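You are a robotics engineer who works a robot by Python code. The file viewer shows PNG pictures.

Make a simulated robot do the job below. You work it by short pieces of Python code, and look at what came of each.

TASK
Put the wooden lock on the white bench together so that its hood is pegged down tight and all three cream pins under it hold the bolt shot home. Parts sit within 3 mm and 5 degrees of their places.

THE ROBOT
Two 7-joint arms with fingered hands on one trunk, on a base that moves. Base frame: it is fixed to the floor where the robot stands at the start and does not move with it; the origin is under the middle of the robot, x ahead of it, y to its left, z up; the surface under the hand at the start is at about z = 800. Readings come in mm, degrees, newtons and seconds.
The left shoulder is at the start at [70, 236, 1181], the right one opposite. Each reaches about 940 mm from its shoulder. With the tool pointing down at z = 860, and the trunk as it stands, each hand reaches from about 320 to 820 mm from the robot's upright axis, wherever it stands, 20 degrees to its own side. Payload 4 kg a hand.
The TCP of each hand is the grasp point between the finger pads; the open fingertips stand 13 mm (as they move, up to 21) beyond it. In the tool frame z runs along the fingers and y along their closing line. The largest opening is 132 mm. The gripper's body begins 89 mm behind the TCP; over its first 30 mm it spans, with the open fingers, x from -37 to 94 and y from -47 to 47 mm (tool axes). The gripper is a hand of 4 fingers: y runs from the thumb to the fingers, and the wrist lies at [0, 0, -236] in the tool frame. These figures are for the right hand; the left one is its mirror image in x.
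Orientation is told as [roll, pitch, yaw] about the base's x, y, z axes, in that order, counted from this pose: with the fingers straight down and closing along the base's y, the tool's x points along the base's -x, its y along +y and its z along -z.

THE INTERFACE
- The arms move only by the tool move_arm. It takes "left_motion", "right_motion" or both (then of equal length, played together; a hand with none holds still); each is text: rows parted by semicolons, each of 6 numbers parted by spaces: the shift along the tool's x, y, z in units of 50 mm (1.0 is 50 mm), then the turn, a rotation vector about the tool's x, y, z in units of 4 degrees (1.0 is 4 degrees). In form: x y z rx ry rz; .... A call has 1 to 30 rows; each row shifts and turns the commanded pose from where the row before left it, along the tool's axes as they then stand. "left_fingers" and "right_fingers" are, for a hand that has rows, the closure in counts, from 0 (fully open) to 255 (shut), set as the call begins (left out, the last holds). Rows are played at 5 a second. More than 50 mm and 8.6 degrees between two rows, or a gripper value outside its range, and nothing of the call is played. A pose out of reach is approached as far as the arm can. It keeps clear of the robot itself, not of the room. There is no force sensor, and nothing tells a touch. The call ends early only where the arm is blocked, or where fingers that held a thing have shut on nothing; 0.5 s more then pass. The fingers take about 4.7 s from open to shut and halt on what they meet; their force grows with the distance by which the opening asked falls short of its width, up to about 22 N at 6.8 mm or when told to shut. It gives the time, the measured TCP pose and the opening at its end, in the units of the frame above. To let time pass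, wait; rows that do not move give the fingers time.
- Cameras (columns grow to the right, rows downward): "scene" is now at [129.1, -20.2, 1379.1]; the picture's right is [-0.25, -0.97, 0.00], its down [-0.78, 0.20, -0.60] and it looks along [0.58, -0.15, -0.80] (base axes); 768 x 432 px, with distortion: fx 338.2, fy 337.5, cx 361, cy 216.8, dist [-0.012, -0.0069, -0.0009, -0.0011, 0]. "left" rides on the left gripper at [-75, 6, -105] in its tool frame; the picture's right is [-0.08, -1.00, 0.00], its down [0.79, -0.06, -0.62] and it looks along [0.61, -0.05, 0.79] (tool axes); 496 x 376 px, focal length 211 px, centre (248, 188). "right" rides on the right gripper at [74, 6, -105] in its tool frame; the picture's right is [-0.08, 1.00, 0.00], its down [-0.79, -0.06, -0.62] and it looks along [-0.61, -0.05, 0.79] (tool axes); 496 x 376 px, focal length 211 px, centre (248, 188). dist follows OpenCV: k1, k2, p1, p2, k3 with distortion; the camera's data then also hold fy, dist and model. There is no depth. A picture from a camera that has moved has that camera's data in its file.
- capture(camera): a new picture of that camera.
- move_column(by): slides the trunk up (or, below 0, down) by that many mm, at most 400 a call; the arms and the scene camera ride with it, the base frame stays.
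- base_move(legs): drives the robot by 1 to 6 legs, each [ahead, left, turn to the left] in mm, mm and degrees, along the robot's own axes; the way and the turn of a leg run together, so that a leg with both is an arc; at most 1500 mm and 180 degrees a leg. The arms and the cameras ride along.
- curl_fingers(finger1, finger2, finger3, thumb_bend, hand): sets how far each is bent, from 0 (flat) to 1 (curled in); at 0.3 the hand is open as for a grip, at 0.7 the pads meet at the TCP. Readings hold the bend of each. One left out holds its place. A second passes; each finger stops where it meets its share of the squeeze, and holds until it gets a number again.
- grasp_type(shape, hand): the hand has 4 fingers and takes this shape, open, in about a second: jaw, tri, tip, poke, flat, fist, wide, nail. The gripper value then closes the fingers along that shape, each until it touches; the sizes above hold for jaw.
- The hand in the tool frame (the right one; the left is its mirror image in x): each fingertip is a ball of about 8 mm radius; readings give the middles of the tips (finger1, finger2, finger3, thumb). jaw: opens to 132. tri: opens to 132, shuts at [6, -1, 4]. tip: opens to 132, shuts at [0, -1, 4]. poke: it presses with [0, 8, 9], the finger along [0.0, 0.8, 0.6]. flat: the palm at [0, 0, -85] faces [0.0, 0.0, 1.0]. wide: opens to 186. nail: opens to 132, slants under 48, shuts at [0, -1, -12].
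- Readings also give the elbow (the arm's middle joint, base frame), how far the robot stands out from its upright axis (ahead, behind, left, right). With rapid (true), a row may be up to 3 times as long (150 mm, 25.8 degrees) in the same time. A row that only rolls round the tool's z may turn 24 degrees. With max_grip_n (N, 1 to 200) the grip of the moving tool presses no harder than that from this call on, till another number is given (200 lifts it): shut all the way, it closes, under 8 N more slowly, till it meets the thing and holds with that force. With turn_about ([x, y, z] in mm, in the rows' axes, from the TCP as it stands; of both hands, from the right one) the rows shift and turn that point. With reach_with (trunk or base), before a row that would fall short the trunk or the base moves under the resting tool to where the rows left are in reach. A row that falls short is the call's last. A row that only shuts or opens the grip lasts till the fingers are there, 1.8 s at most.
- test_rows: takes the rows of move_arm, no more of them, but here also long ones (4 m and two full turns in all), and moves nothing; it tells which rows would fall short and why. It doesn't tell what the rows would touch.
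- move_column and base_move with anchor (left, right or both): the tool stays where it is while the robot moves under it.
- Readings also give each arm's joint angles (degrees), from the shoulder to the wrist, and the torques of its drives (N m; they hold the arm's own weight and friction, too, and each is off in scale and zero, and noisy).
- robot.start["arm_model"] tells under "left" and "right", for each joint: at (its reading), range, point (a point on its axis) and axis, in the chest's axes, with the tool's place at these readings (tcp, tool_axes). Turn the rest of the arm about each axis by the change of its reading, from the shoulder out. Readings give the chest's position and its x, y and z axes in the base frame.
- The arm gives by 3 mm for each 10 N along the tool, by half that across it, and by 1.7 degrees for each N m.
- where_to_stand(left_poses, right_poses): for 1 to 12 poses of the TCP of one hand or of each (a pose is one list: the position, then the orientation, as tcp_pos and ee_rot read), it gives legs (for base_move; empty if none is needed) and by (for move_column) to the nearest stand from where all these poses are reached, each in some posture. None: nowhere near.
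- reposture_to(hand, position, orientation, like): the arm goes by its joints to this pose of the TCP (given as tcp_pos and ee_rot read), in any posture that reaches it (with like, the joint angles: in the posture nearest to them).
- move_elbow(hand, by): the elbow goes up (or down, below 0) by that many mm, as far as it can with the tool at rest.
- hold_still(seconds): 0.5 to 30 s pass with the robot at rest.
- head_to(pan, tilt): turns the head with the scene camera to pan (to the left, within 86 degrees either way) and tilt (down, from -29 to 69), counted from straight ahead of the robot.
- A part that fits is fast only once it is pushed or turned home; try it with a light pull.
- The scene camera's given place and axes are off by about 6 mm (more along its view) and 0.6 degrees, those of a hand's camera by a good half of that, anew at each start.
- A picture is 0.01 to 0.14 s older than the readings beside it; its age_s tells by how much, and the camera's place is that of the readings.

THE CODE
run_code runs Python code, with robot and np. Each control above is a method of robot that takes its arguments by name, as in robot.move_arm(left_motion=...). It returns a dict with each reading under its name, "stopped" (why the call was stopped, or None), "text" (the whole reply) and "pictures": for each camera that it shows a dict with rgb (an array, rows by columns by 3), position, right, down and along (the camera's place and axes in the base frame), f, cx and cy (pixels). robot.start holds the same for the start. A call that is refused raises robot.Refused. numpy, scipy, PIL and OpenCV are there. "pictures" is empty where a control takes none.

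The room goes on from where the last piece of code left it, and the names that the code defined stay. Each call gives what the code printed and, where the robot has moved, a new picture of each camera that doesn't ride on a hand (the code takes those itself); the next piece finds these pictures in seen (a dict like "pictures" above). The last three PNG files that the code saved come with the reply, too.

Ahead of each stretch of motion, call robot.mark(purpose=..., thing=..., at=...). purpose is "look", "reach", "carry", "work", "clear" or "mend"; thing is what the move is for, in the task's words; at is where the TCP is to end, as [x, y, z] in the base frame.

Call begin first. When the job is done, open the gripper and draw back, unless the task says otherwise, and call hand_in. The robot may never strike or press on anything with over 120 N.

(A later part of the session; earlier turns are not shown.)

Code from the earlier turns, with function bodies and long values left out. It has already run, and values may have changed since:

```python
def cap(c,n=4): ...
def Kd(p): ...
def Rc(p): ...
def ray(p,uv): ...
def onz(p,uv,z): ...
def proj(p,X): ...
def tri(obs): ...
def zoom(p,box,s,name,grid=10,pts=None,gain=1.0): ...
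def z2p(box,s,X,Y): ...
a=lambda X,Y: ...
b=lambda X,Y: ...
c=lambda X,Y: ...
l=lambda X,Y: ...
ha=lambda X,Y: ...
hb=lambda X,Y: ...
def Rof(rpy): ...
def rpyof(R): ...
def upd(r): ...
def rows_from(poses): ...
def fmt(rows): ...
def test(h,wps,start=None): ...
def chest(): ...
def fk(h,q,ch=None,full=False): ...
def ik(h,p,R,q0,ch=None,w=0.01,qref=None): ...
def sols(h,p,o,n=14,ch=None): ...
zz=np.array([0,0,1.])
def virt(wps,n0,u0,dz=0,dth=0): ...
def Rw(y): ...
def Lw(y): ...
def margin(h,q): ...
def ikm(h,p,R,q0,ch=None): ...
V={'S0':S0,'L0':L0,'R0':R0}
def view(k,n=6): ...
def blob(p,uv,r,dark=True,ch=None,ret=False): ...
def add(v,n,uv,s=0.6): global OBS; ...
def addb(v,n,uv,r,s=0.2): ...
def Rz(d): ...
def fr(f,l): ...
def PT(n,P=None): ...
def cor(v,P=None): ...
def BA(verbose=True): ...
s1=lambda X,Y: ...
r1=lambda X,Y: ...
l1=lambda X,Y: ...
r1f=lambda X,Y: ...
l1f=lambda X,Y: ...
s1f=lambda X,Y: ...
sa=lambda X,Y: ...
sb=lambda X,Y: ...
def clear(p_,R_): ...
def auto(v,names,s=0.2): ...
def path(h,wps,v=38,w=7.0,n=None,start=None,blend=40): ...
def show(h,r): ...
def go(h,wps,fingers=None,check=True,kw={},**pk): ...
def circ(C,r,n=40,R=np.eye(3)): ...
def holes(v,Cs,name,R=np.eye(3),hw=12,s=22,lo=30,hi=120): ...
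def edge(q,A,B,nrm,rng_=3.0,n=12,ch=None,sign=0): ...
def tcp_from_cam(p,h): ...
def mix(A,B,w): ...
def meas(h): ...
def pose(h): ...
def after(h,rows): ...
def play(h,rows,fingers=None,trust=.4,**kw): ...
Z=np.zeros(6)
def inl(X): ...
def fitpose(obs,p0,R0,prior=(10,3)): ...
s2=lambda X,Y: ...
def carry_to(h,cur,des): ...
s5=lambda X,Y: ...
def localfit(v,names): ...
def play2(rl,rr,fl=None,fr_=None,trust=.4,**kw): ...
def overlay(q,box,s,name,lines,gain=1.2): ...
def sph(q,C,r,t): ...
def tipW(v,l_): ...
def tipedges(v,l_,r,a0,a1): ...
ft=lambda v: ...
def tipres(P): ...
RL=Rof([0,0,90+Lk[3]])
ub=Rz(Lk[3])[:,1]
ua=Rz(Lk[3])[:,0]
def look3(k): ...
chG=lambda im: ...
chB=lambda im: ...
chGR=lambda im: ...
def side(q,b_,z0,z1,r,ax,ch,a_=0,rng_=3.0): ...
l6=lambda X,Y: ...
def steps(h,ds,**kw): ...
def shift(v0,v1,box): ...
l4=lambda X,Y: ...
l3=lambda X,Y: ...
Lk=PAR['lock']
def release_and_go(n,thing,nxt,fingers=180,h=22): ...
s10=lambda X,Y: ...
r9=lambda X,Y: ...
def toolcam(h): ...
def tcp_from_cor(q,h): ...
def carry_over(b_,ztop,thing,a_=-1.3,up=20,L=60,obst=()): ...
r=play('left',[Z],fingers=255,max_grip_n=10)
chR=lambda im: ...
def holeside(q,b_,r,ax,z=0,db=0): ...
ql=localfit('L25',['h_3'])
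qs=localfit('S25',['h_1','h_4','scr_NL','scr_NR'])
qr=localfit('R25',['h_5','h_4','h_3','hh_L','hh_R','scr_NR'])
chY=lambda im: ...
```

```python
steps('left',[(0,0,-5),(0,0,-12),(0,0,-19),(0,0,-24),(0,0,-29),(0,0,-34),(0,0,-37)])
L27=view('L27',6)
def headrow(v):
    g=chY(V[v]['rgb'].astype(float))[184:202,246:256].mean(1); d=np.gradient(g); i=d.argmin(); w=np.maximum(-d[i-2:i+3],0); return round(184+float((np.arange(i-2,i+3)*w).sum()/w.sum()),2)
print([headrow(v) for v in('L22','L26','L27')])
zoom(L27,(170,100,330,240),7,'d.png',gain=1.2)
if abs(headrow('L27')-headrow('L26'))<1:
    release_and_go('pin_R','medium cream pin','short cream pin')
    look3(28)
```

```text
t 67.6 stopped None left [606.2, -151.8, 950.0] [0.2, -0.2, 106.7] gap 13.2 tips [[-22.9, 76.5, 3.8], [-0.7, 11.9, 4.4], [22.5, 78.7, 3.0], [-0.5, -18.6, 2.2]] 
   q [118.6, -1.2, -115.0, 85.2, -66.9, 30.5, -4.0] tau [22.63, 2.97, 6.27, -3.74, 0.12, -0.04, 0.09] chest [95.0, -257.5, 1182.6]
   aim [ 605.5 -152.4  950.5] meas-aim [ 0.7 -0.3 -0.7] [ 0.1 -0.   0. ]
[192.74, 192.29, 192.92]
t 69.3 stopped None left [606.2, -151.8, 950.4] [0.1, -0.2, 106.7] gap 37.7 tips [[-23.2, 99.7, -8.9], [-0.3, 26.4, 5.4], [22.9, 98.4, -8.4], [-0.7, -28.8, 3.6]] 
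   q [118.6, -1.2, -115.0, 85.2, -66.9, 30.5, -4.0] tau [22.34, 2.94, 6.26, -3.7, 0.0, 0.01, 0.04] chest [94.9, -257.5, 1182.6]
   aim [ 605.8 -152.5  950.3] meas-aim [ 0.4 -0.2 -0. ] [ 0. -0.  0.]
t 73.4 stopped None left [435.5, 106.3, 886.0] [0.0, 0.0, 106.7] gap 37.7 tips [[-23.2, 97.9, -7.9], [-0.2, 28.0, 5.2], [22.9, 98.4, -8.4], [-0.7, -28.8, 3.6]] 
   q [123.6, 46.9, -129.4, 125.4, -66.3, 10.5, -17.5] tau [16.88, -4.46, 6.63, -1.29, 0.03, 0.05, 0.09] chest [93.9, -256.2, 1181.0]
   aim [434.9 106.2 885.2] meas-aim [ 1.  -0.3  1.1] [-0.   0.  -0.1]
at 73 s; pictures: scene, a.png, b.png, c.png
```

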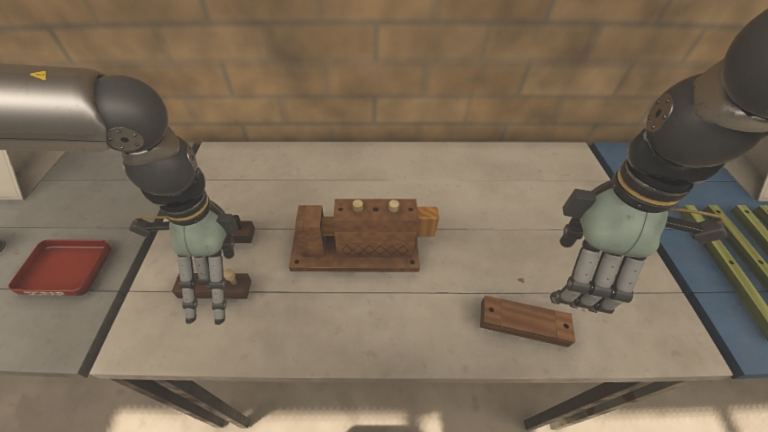

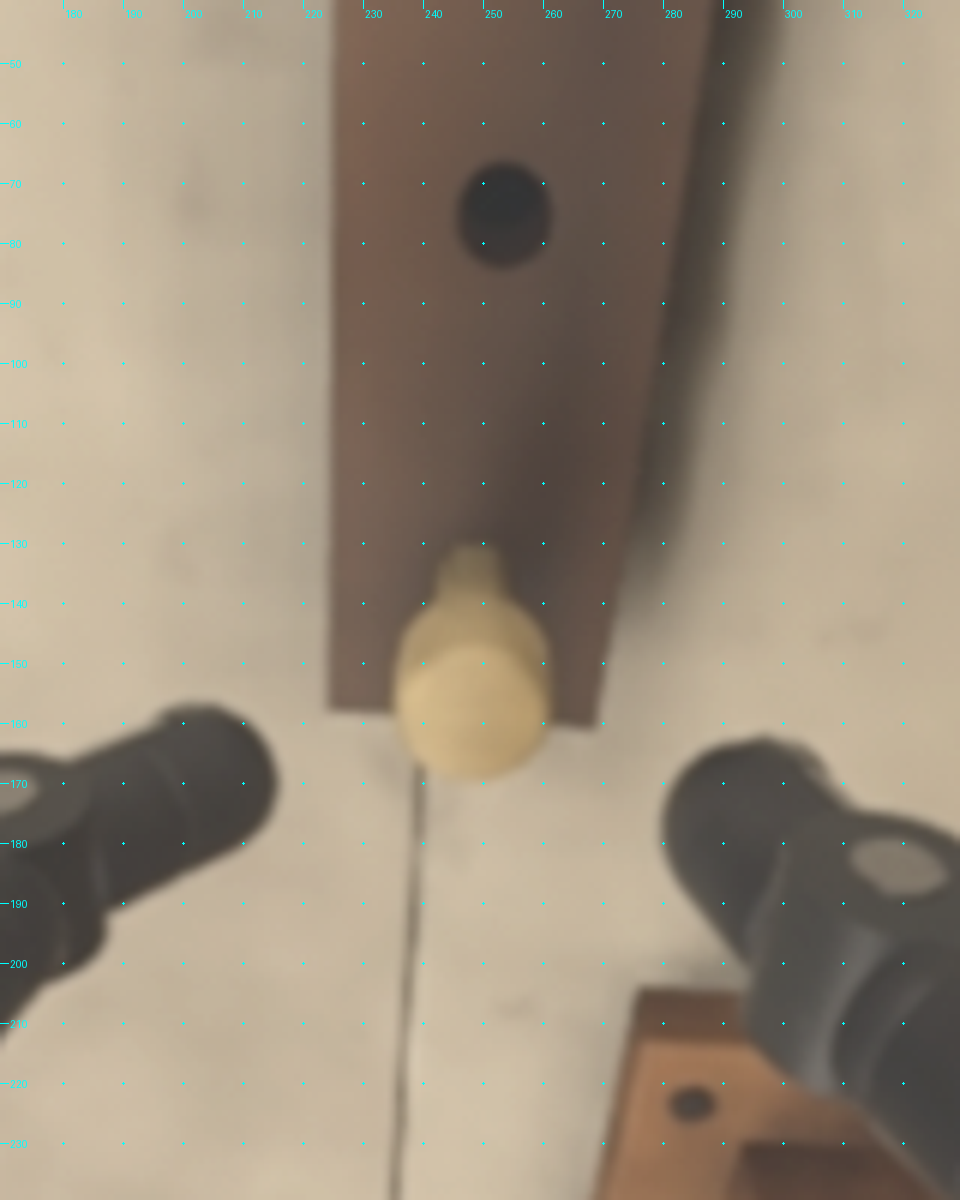

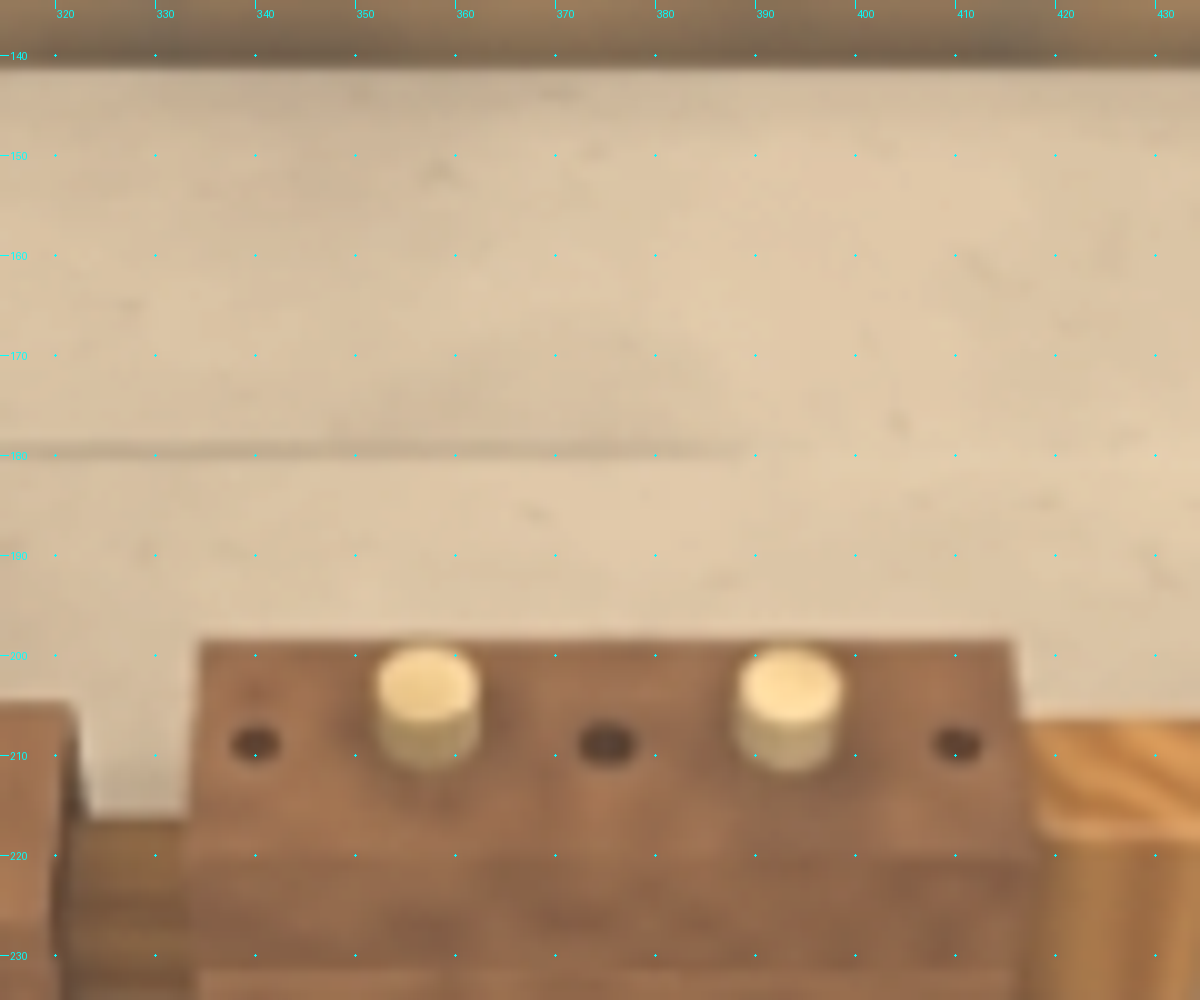

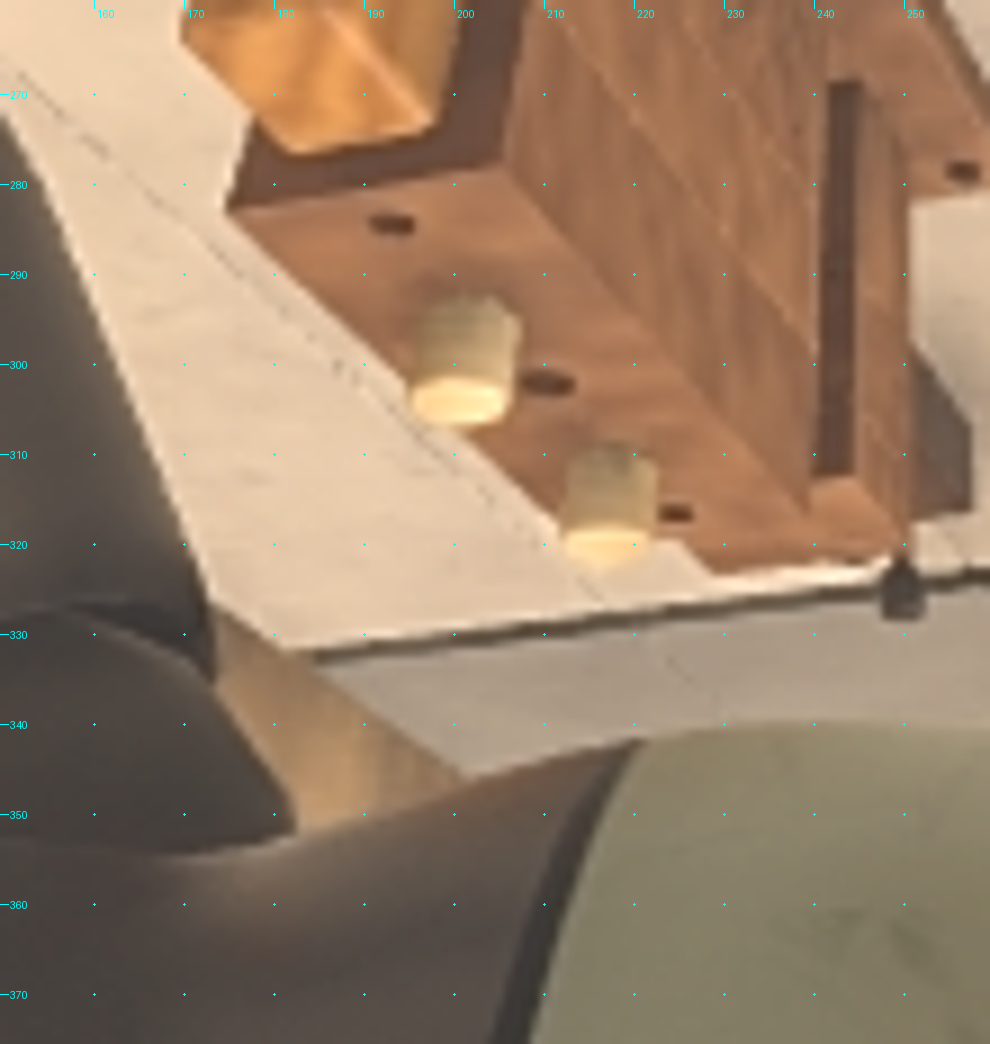

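```python
for n,xy in dict(prack_NRt=(327,711),prack_FRt=(597,729),pin_R=(473,713)).items(): add('L28',n,l6(*xy),.4)
ql=localfit('L28',['scr_NL']);T=tcp_from_cor(ql,'left');print(T[0],pose('left')[0])
X=onz(ql,l6(473,713),PT('pin_R')[2]);print(X,PT('pin_R'))
d=X-1.5*ua+[0,0,-2.5]-T[0];print(d)
assert np.abs(d[:2]).max()<4
p,R=pose('left');go('left',[(p+d,RL)],n=4)
L29=view('L29',4);print(headrow('L29'),headrow('L24'))
assert abs(headrow('L29')-headrow('L24'))<2.5
r=play('left',[Z],fingers=255,max_grip_n=10)
assert 12<r['left_finger_gap']<19
carry_over(0,65,'short cream pin',a_=-1.5,L=54,up=22,obst=[(32,17)])
look3(30)
```

```text
localfit L28 [-0.13, -0.86, 0.01, 0.06, -0.02, 0.01] maxres 1.6
[435.9 106.2 885.9] [435.3 106.1 885.6]
[436.  106.8 863.2] [436.2 106.6 863.2]
[ -1.3   0.2 -25.3]
t 74.6 stopped None left [433.5, 108.2, 860.5] [0.0, 0.0, 106.7] gap 37.7 tips [[-23.2, 97.0, -7.9], [-0.2, 28.0, 5.2], [22.9, 98.4, -8.4], [-0.7, -28.8, 3.6]] 
   q [117.7, 47.9, -127.1, 124.5, -66.9, 6.2, -18.5] tau [17.99, -3.24, 6.64, -0.68, 0.04, -0.03, 0.06] chest [93.9, -256.2, 1181.1]
   aim [434.  106.3 860.4] meas-aim [-0.3  0.5 -0.7] [ 0.  0. -0.]
Traceback (most recent call last):
  File "code47", line 8, in <module>
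    L29=view('L29',4);print(headrow('L29'),headrow('L24'))
                            ~~~~~~~^^^^^^^
  File "code46", line 5, in headrow
    g=chY(V[v]['rgb'].astype(float))[184:202,246:256].mean(1); d=np.gradient(g); i=d.argmin(); w=np.maximum(-d[i-2:i+3],0); return round(184+float((np.arange(i-2,i+3)*w).sum()/w.sum()),2)
                                                                                                                                                    ~~~~~~~~~~~~~~~~~~^~
ValueError: operands could not be broadcast together with shapes (5,) (0,)
at 75 s; pictures: scene
```

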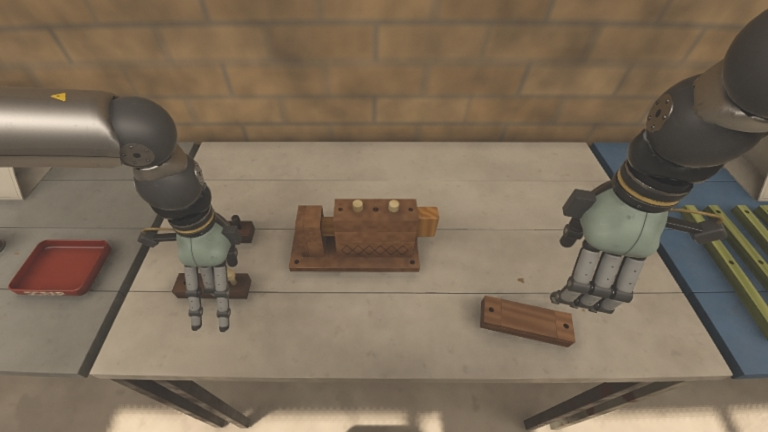

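```python
zoom(L29,(170,100,330,240),7,'a.png',gain=1.2)
```

```text
at 75 s; pictures: a.png
```

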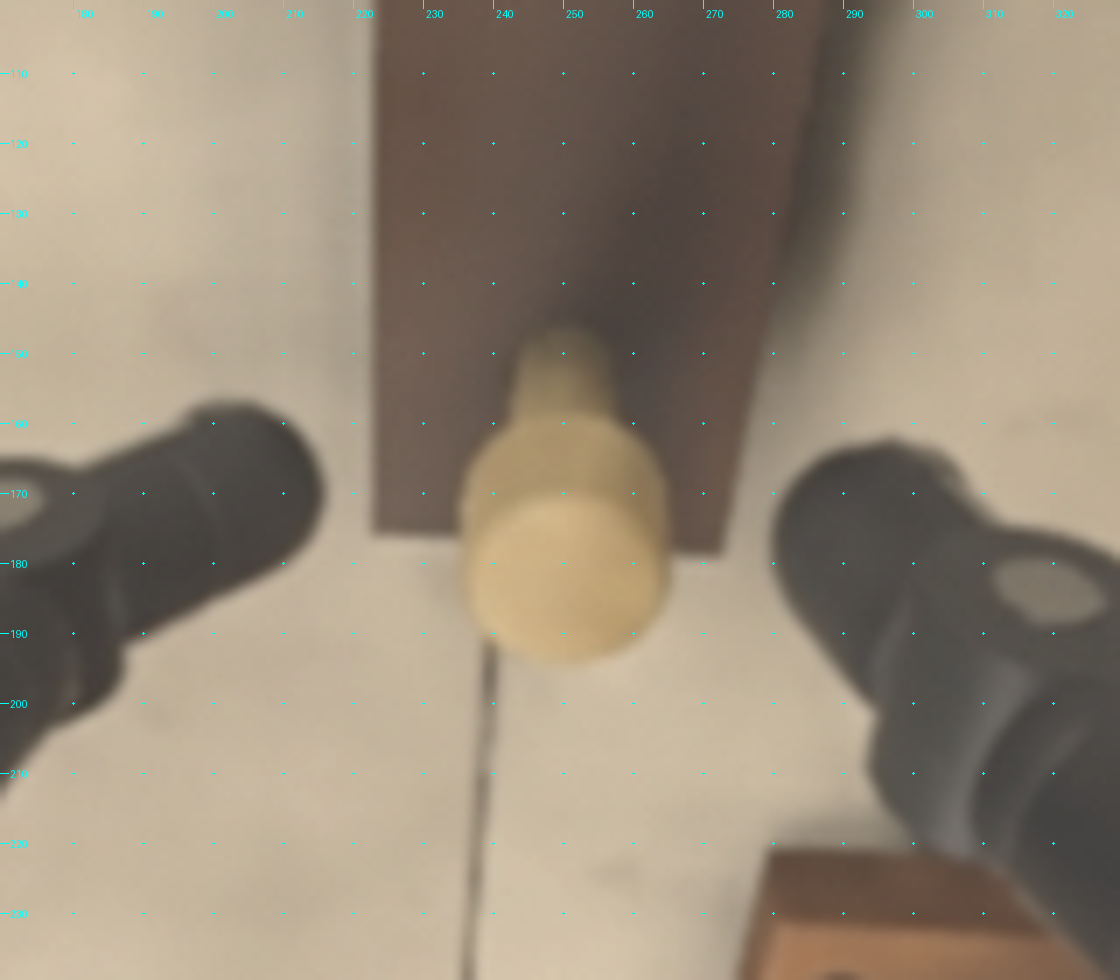

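```python
p,R=pose('left')
r=play('left',rows_from([(p,R),(p-.6*ub+.5*zz,R)])+[Z]*6,fingers=255,max_grip_n=10)
assert 12<r['left_finger_gap']<19
carry_over(0,65,'short cream pin',a_=-1.5,L=54,up=22,obst=[(32,17)])
look3(30)
```

```text
t 77.5 stopped None left [434.4, 106.2, 861.0] [0.0, 0.0, 106.7] gap 13.8 tips [[-22.5, 80.1, 2.9], [-0.3, 12.0, 4.7], [23.6, 82.1, 2.2], [0.5, -16.6, 3.3]] 
   q [117.7, 47.8, -127.0, 124.5, -66.9, 6.3, -18.3] tau [17.89, -3.48, 6.83, -1.01, 0.09, -0.04, 0.05] chest [93.9, -256.2, 1181.1]
   aim [434.1 105.9 860.6] meas-aim [ 0.3 -0.4  0.2] [ 0. -0. -0.]
clearance over 32 [12.6 16. ]
t 81.8 stopped None left [597.4, -120.7, 1000.6] [0.0, 0.0, 106.7] gap 13.7 tips [[-23.3, 78.2, 3.6], [-0.3, 12.0, 4.7], [22.9, 79.2, 3.5], [0.5, -16.6, 3.3]] 
   q [123.7, 4.1, -113.5, 88.5, -70.1, 34.0, -6.9] tau [22.45, 3.11, 6.1, -4.07, 0.08, 0.0, 0.01] chest [94.9, -256.6, 1181.9]
   aim [ 596.9 -121.3 1000.1] meas-aim [1.  0.8 0.1] [ 0.  -0.1 -0.1]
at 82 s; pictures: scene, a.png, b.png, c.png
```

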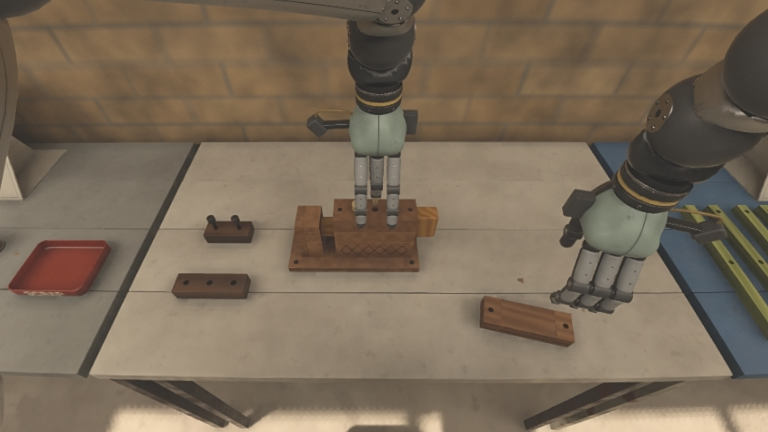

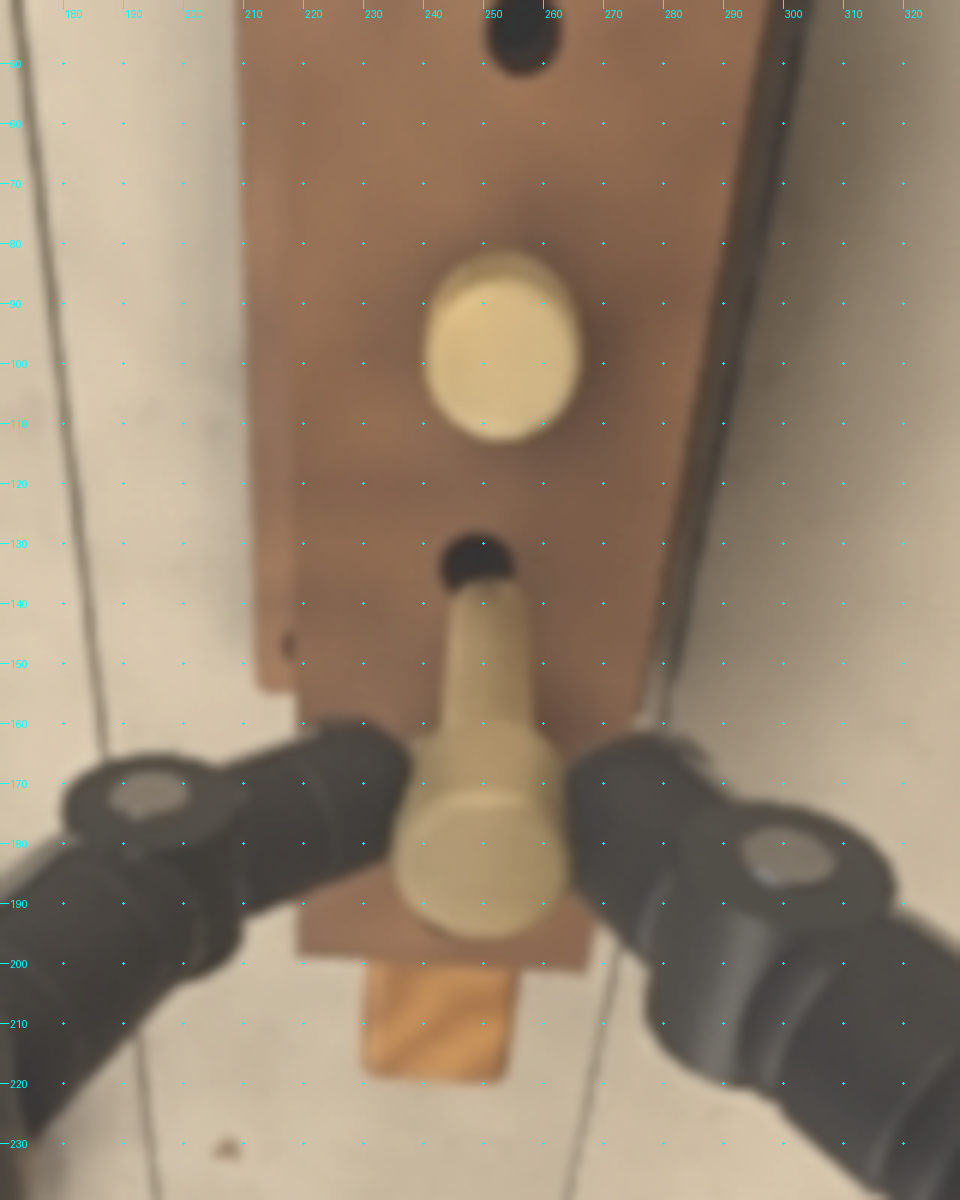

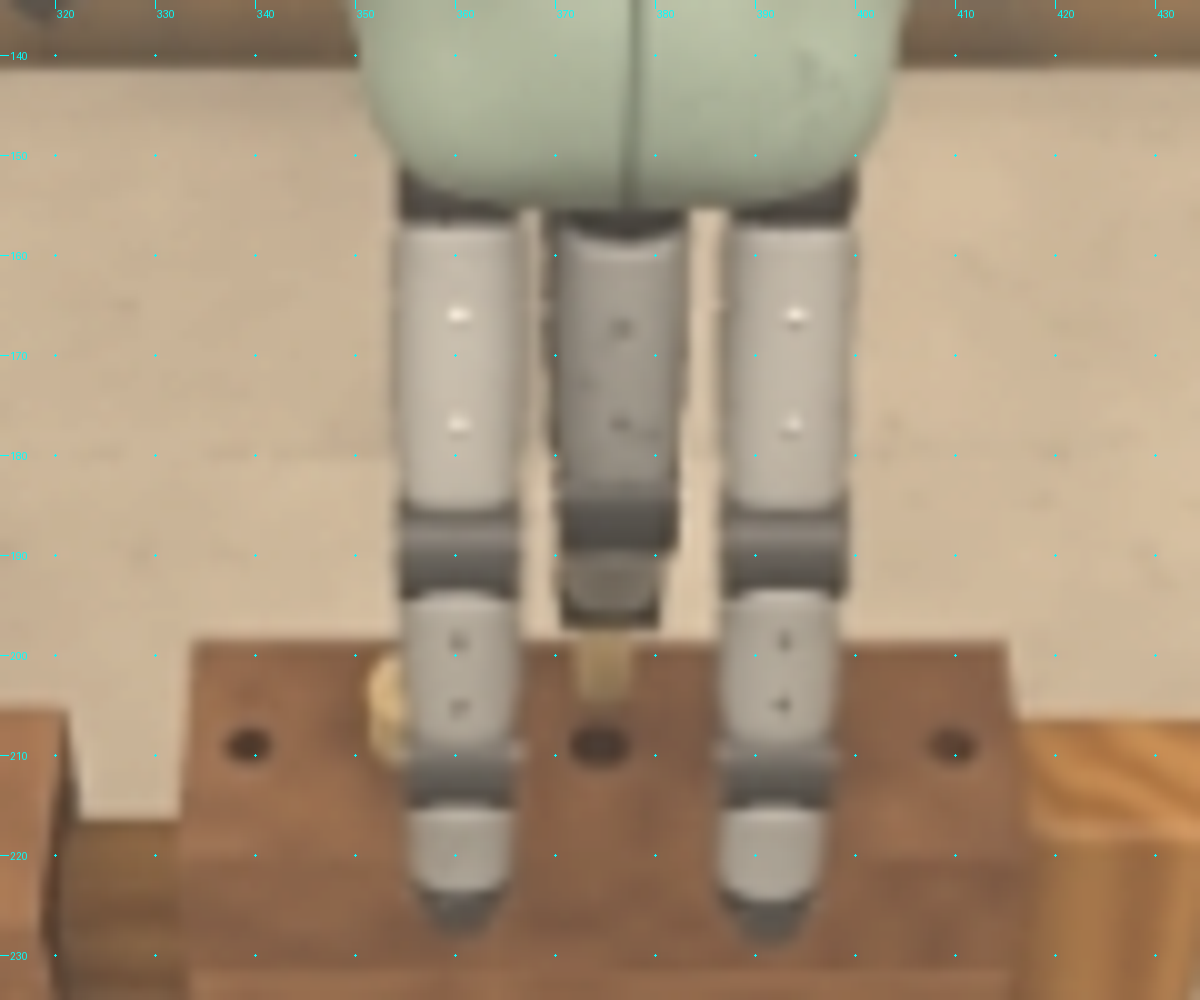

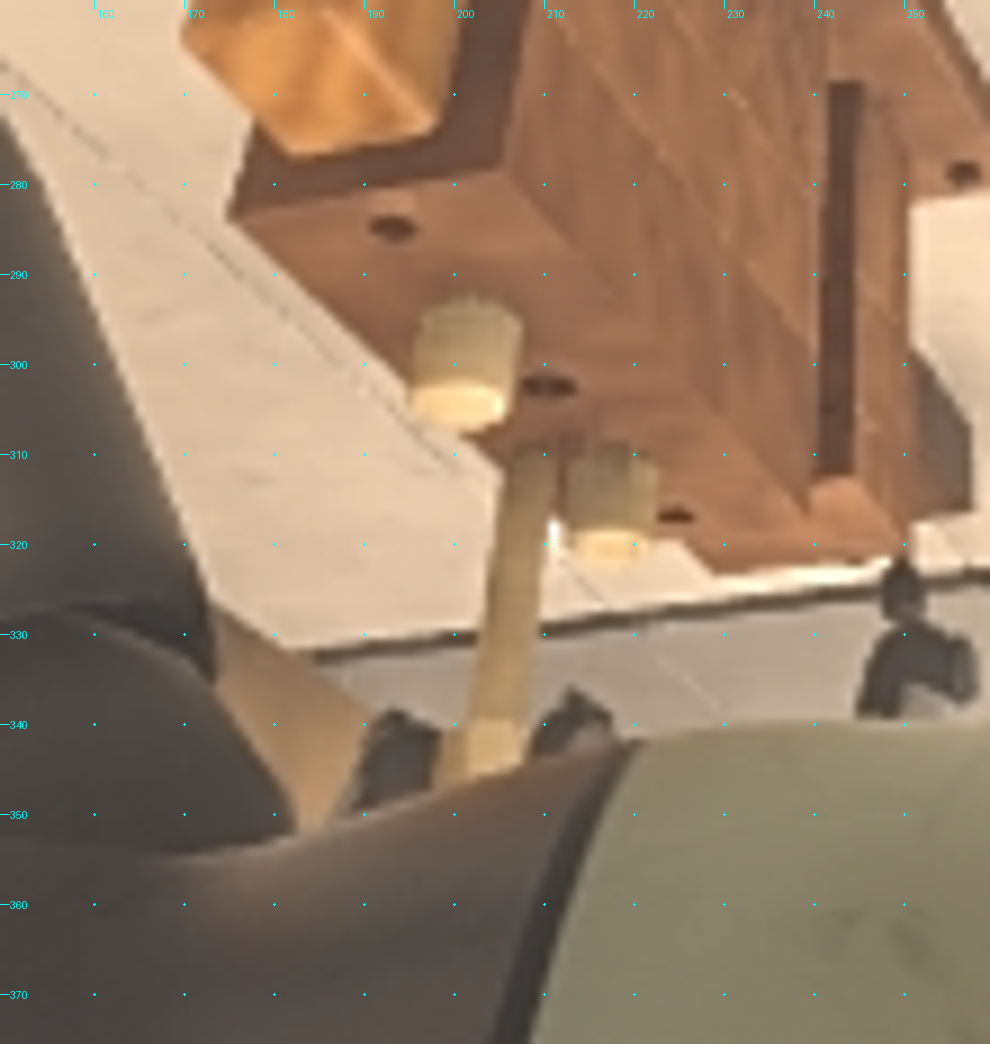

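```python
for n,xy in dict(top_NR=(295,956),top_FR=(587,974),h_3=(478,569)).items(): add('L30',n,l6(*xy),.4)
ql=localfit('L30',['h_1']);qs=localfit('S30',['h_1','h_3','h_5','scr_NL','scr_NR']);qr=localfit('R30',['h_5','hh_L','hh_R','scr_NR'])
print('hole a',holeside(ql,0,5.3,'a',db=1))
for z0,z1 in[(17,24),(24,32),(32,40)]: print('a',z0,side(ql,0,z0,z1,5,'a',chY,a_=1,rng_=2.2),side(ql,0,z0,z1,5,'a',chG,a_=1,rng_=2.2))
print('a head',side(ql,0,63,67,9,'a',chG))
print('b',side(qs,0,14,22,5,'b',chY,rng_=2.2))
print('R a',side(qr,0,16,22,5,'a',chY,rng_=2.2))
print(inl(tcp_from_cor(ql,'left')[0]),inl(pose('left')[0]), 'head top',inl(onz(ql,l6(481,864),Lk[2]+68)))
```

```text
localfit L30 [-0.77, 0.2, 0.05, -0.02, -0.02, -0.04] maxres 1.4
  localfit S30 [-0.03, 0.07, 0.12, -0.0, 0.0, 0.01] maxres 0.7
  localfit R30 [-0.13, -0.2, 0.33, 0.03, -0.03, 0.07] maxres 0.9
hole a (0.02, 10.1)
a 17 (1.5, 10.1) (1.54, 10.2)
a 24 (1.37, 10.1) (1.44, 10.1)
a 32 (1.29, 10.3) (1.36, 10.4)
a head (0.42, 17.0)
b (-0.0, 9.4)
R a (-0.08, 13.3)
[-0.7  0.3 64.7] [-1.   0.2 65. ] head top [ 0.7 -1.1 68. ]
at 82 s; pictures: none, as the robot has not moved
```

```python
robot.mark(purpose='carry',thing='short cream pin',at=fr(Lk,[-1.3,0,16]).tolist())
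steps('left',[(-.9,0,-3),(-1.5,0,-8),(-1.5,0,-12),(-1.5,0,-15),(-1.5,0,-18),(-1.45,0,-21)])
look3(31)
```

```text
t 83.4 stopped None left [594.7, -120.2, 978.9] [0.0, -0.1, 106.7] gap 13.7 tips [[-23.3, 78.2, 3.6], [-0.3, 12.0, 4.7], [22.9, 79.2, 3.5], [0.5, -16.6, 3.3]] 
   q [121.6, 4.3, -113.9, 89.6, -68.9, 31.5, -5.8] tau [21.96, 2.26, 6.26, -3.67, 0.07, -0.07, 0.08] chest [95.0, -256.6, 1181.9]
   aim [ 595.9 -121.4  979.1] meas-aim [-0.3  0.1 -0.3] [ 0.  -0.1 -0. ]
at 83 s; pictures: scene, a.png, b.png, c.png
```

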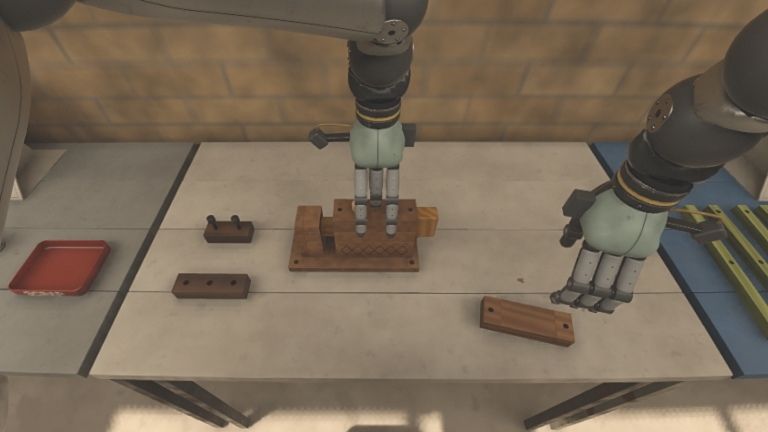

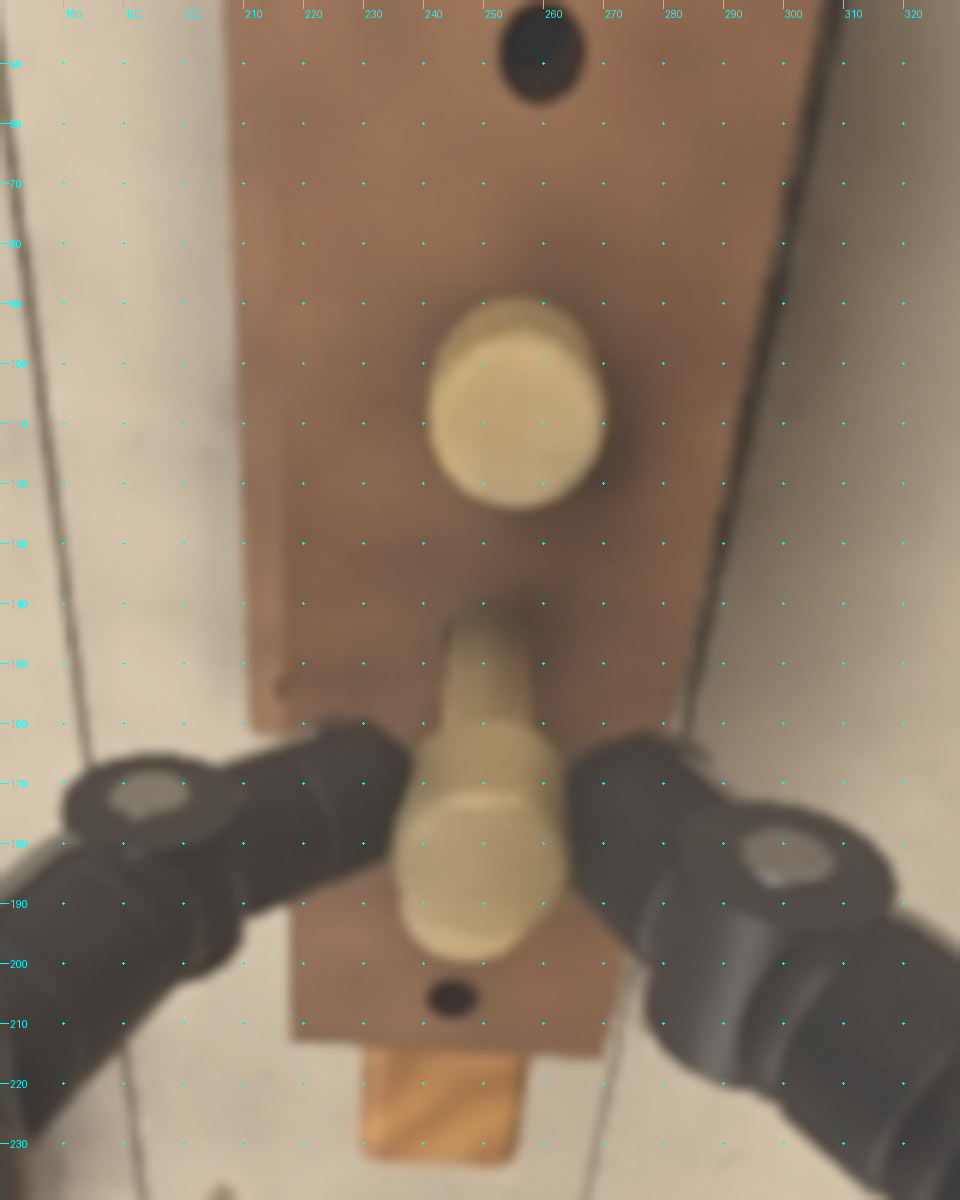

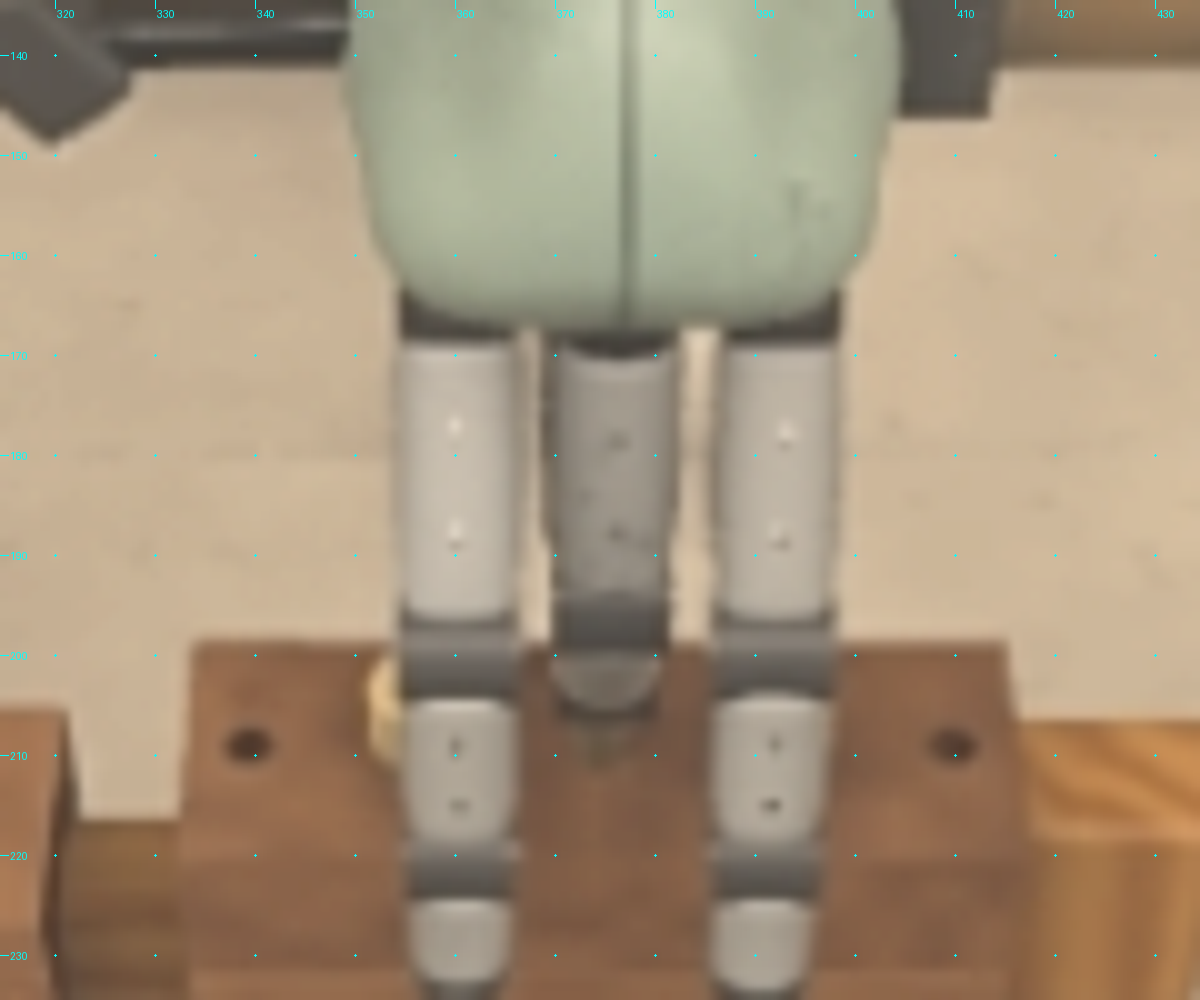

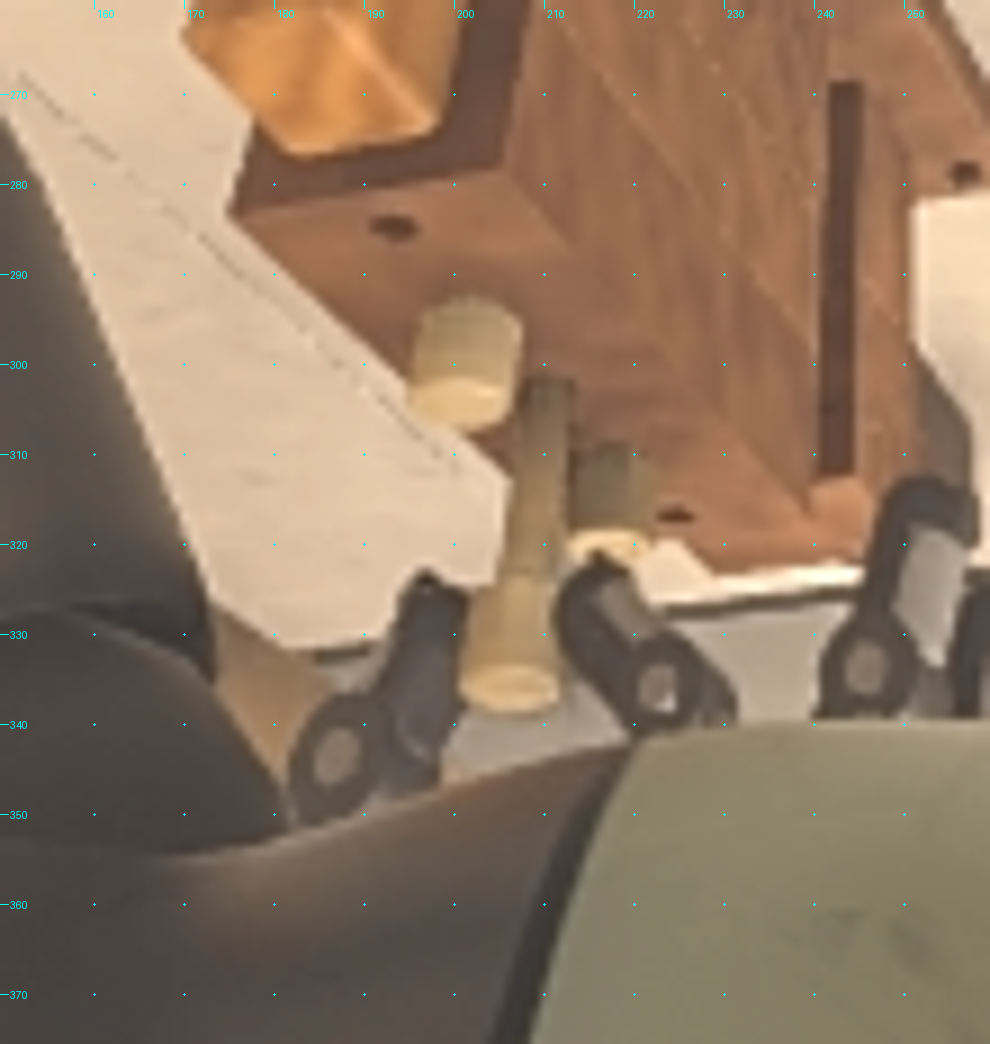

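```python
steps('left',[(.2,.1,-4),(.5,.25,-10),(.8,.4,-16),(1,.5,-21),(1,.5,-25),(1,.5,-28)])
L32=view('L32',4);zoom(L32,(170,100,330,240),5,'d.png',gain=1.2)
p,R=pose('left')
robot.mark(purpose='clear',thing='short cream pin',at=p.tolist())
play('left',[Z],fingers=184)
look3(33)
```

```text
t 84.9 stopped None left [595.7, -120.1, 950.1] [0.1, 0.0, 106.7] gap 13.8 tips [[-23.3, 78.2, 3.6], [-0.3, 12.0, 4.7], [22.9, 79.2, 3.5], [0.5, -16.6, 3.3]] 
   q [118.7, 4.2, -114.8, 90.0, -67.4, 28.5, -5.1] tau [22.6, 2.1, 6.47, -3.43, 0.07, -0.13, 0.08] chest [95.0, -256.5, 1181.9]
   aim [ 596.6 -120.6  951. ] meas-aim [-0.4  0.  -0.6] [ 0.1  0.  -0. ]
t 86.6 stopped None left [595.7, -120.0, 950.5] [0.0, 0.0, 106.7] gap 36.5 tips [[-23.5, 102.9, -12.0], [0.3, 26.4, 4.7], [23.5, 102.3, -11.0], [0.1, -27.7, 4.4]] 
   q [118.7, 4.2, -114.8, 90.1, -67.4, 28.5, -5.0] tau [22.3, 2.06, 6.44, -3.6, 0.0, 0.01, 0.03] chest [95.0, -256.5, 1181.9]
   aim [ 596.4 -120.6  950.8] meas-aim [-0.2  0.1  0. ] [ 0.  0. -0.]
at 87 s; pictures: scene, a.png, b.png, c.png
```

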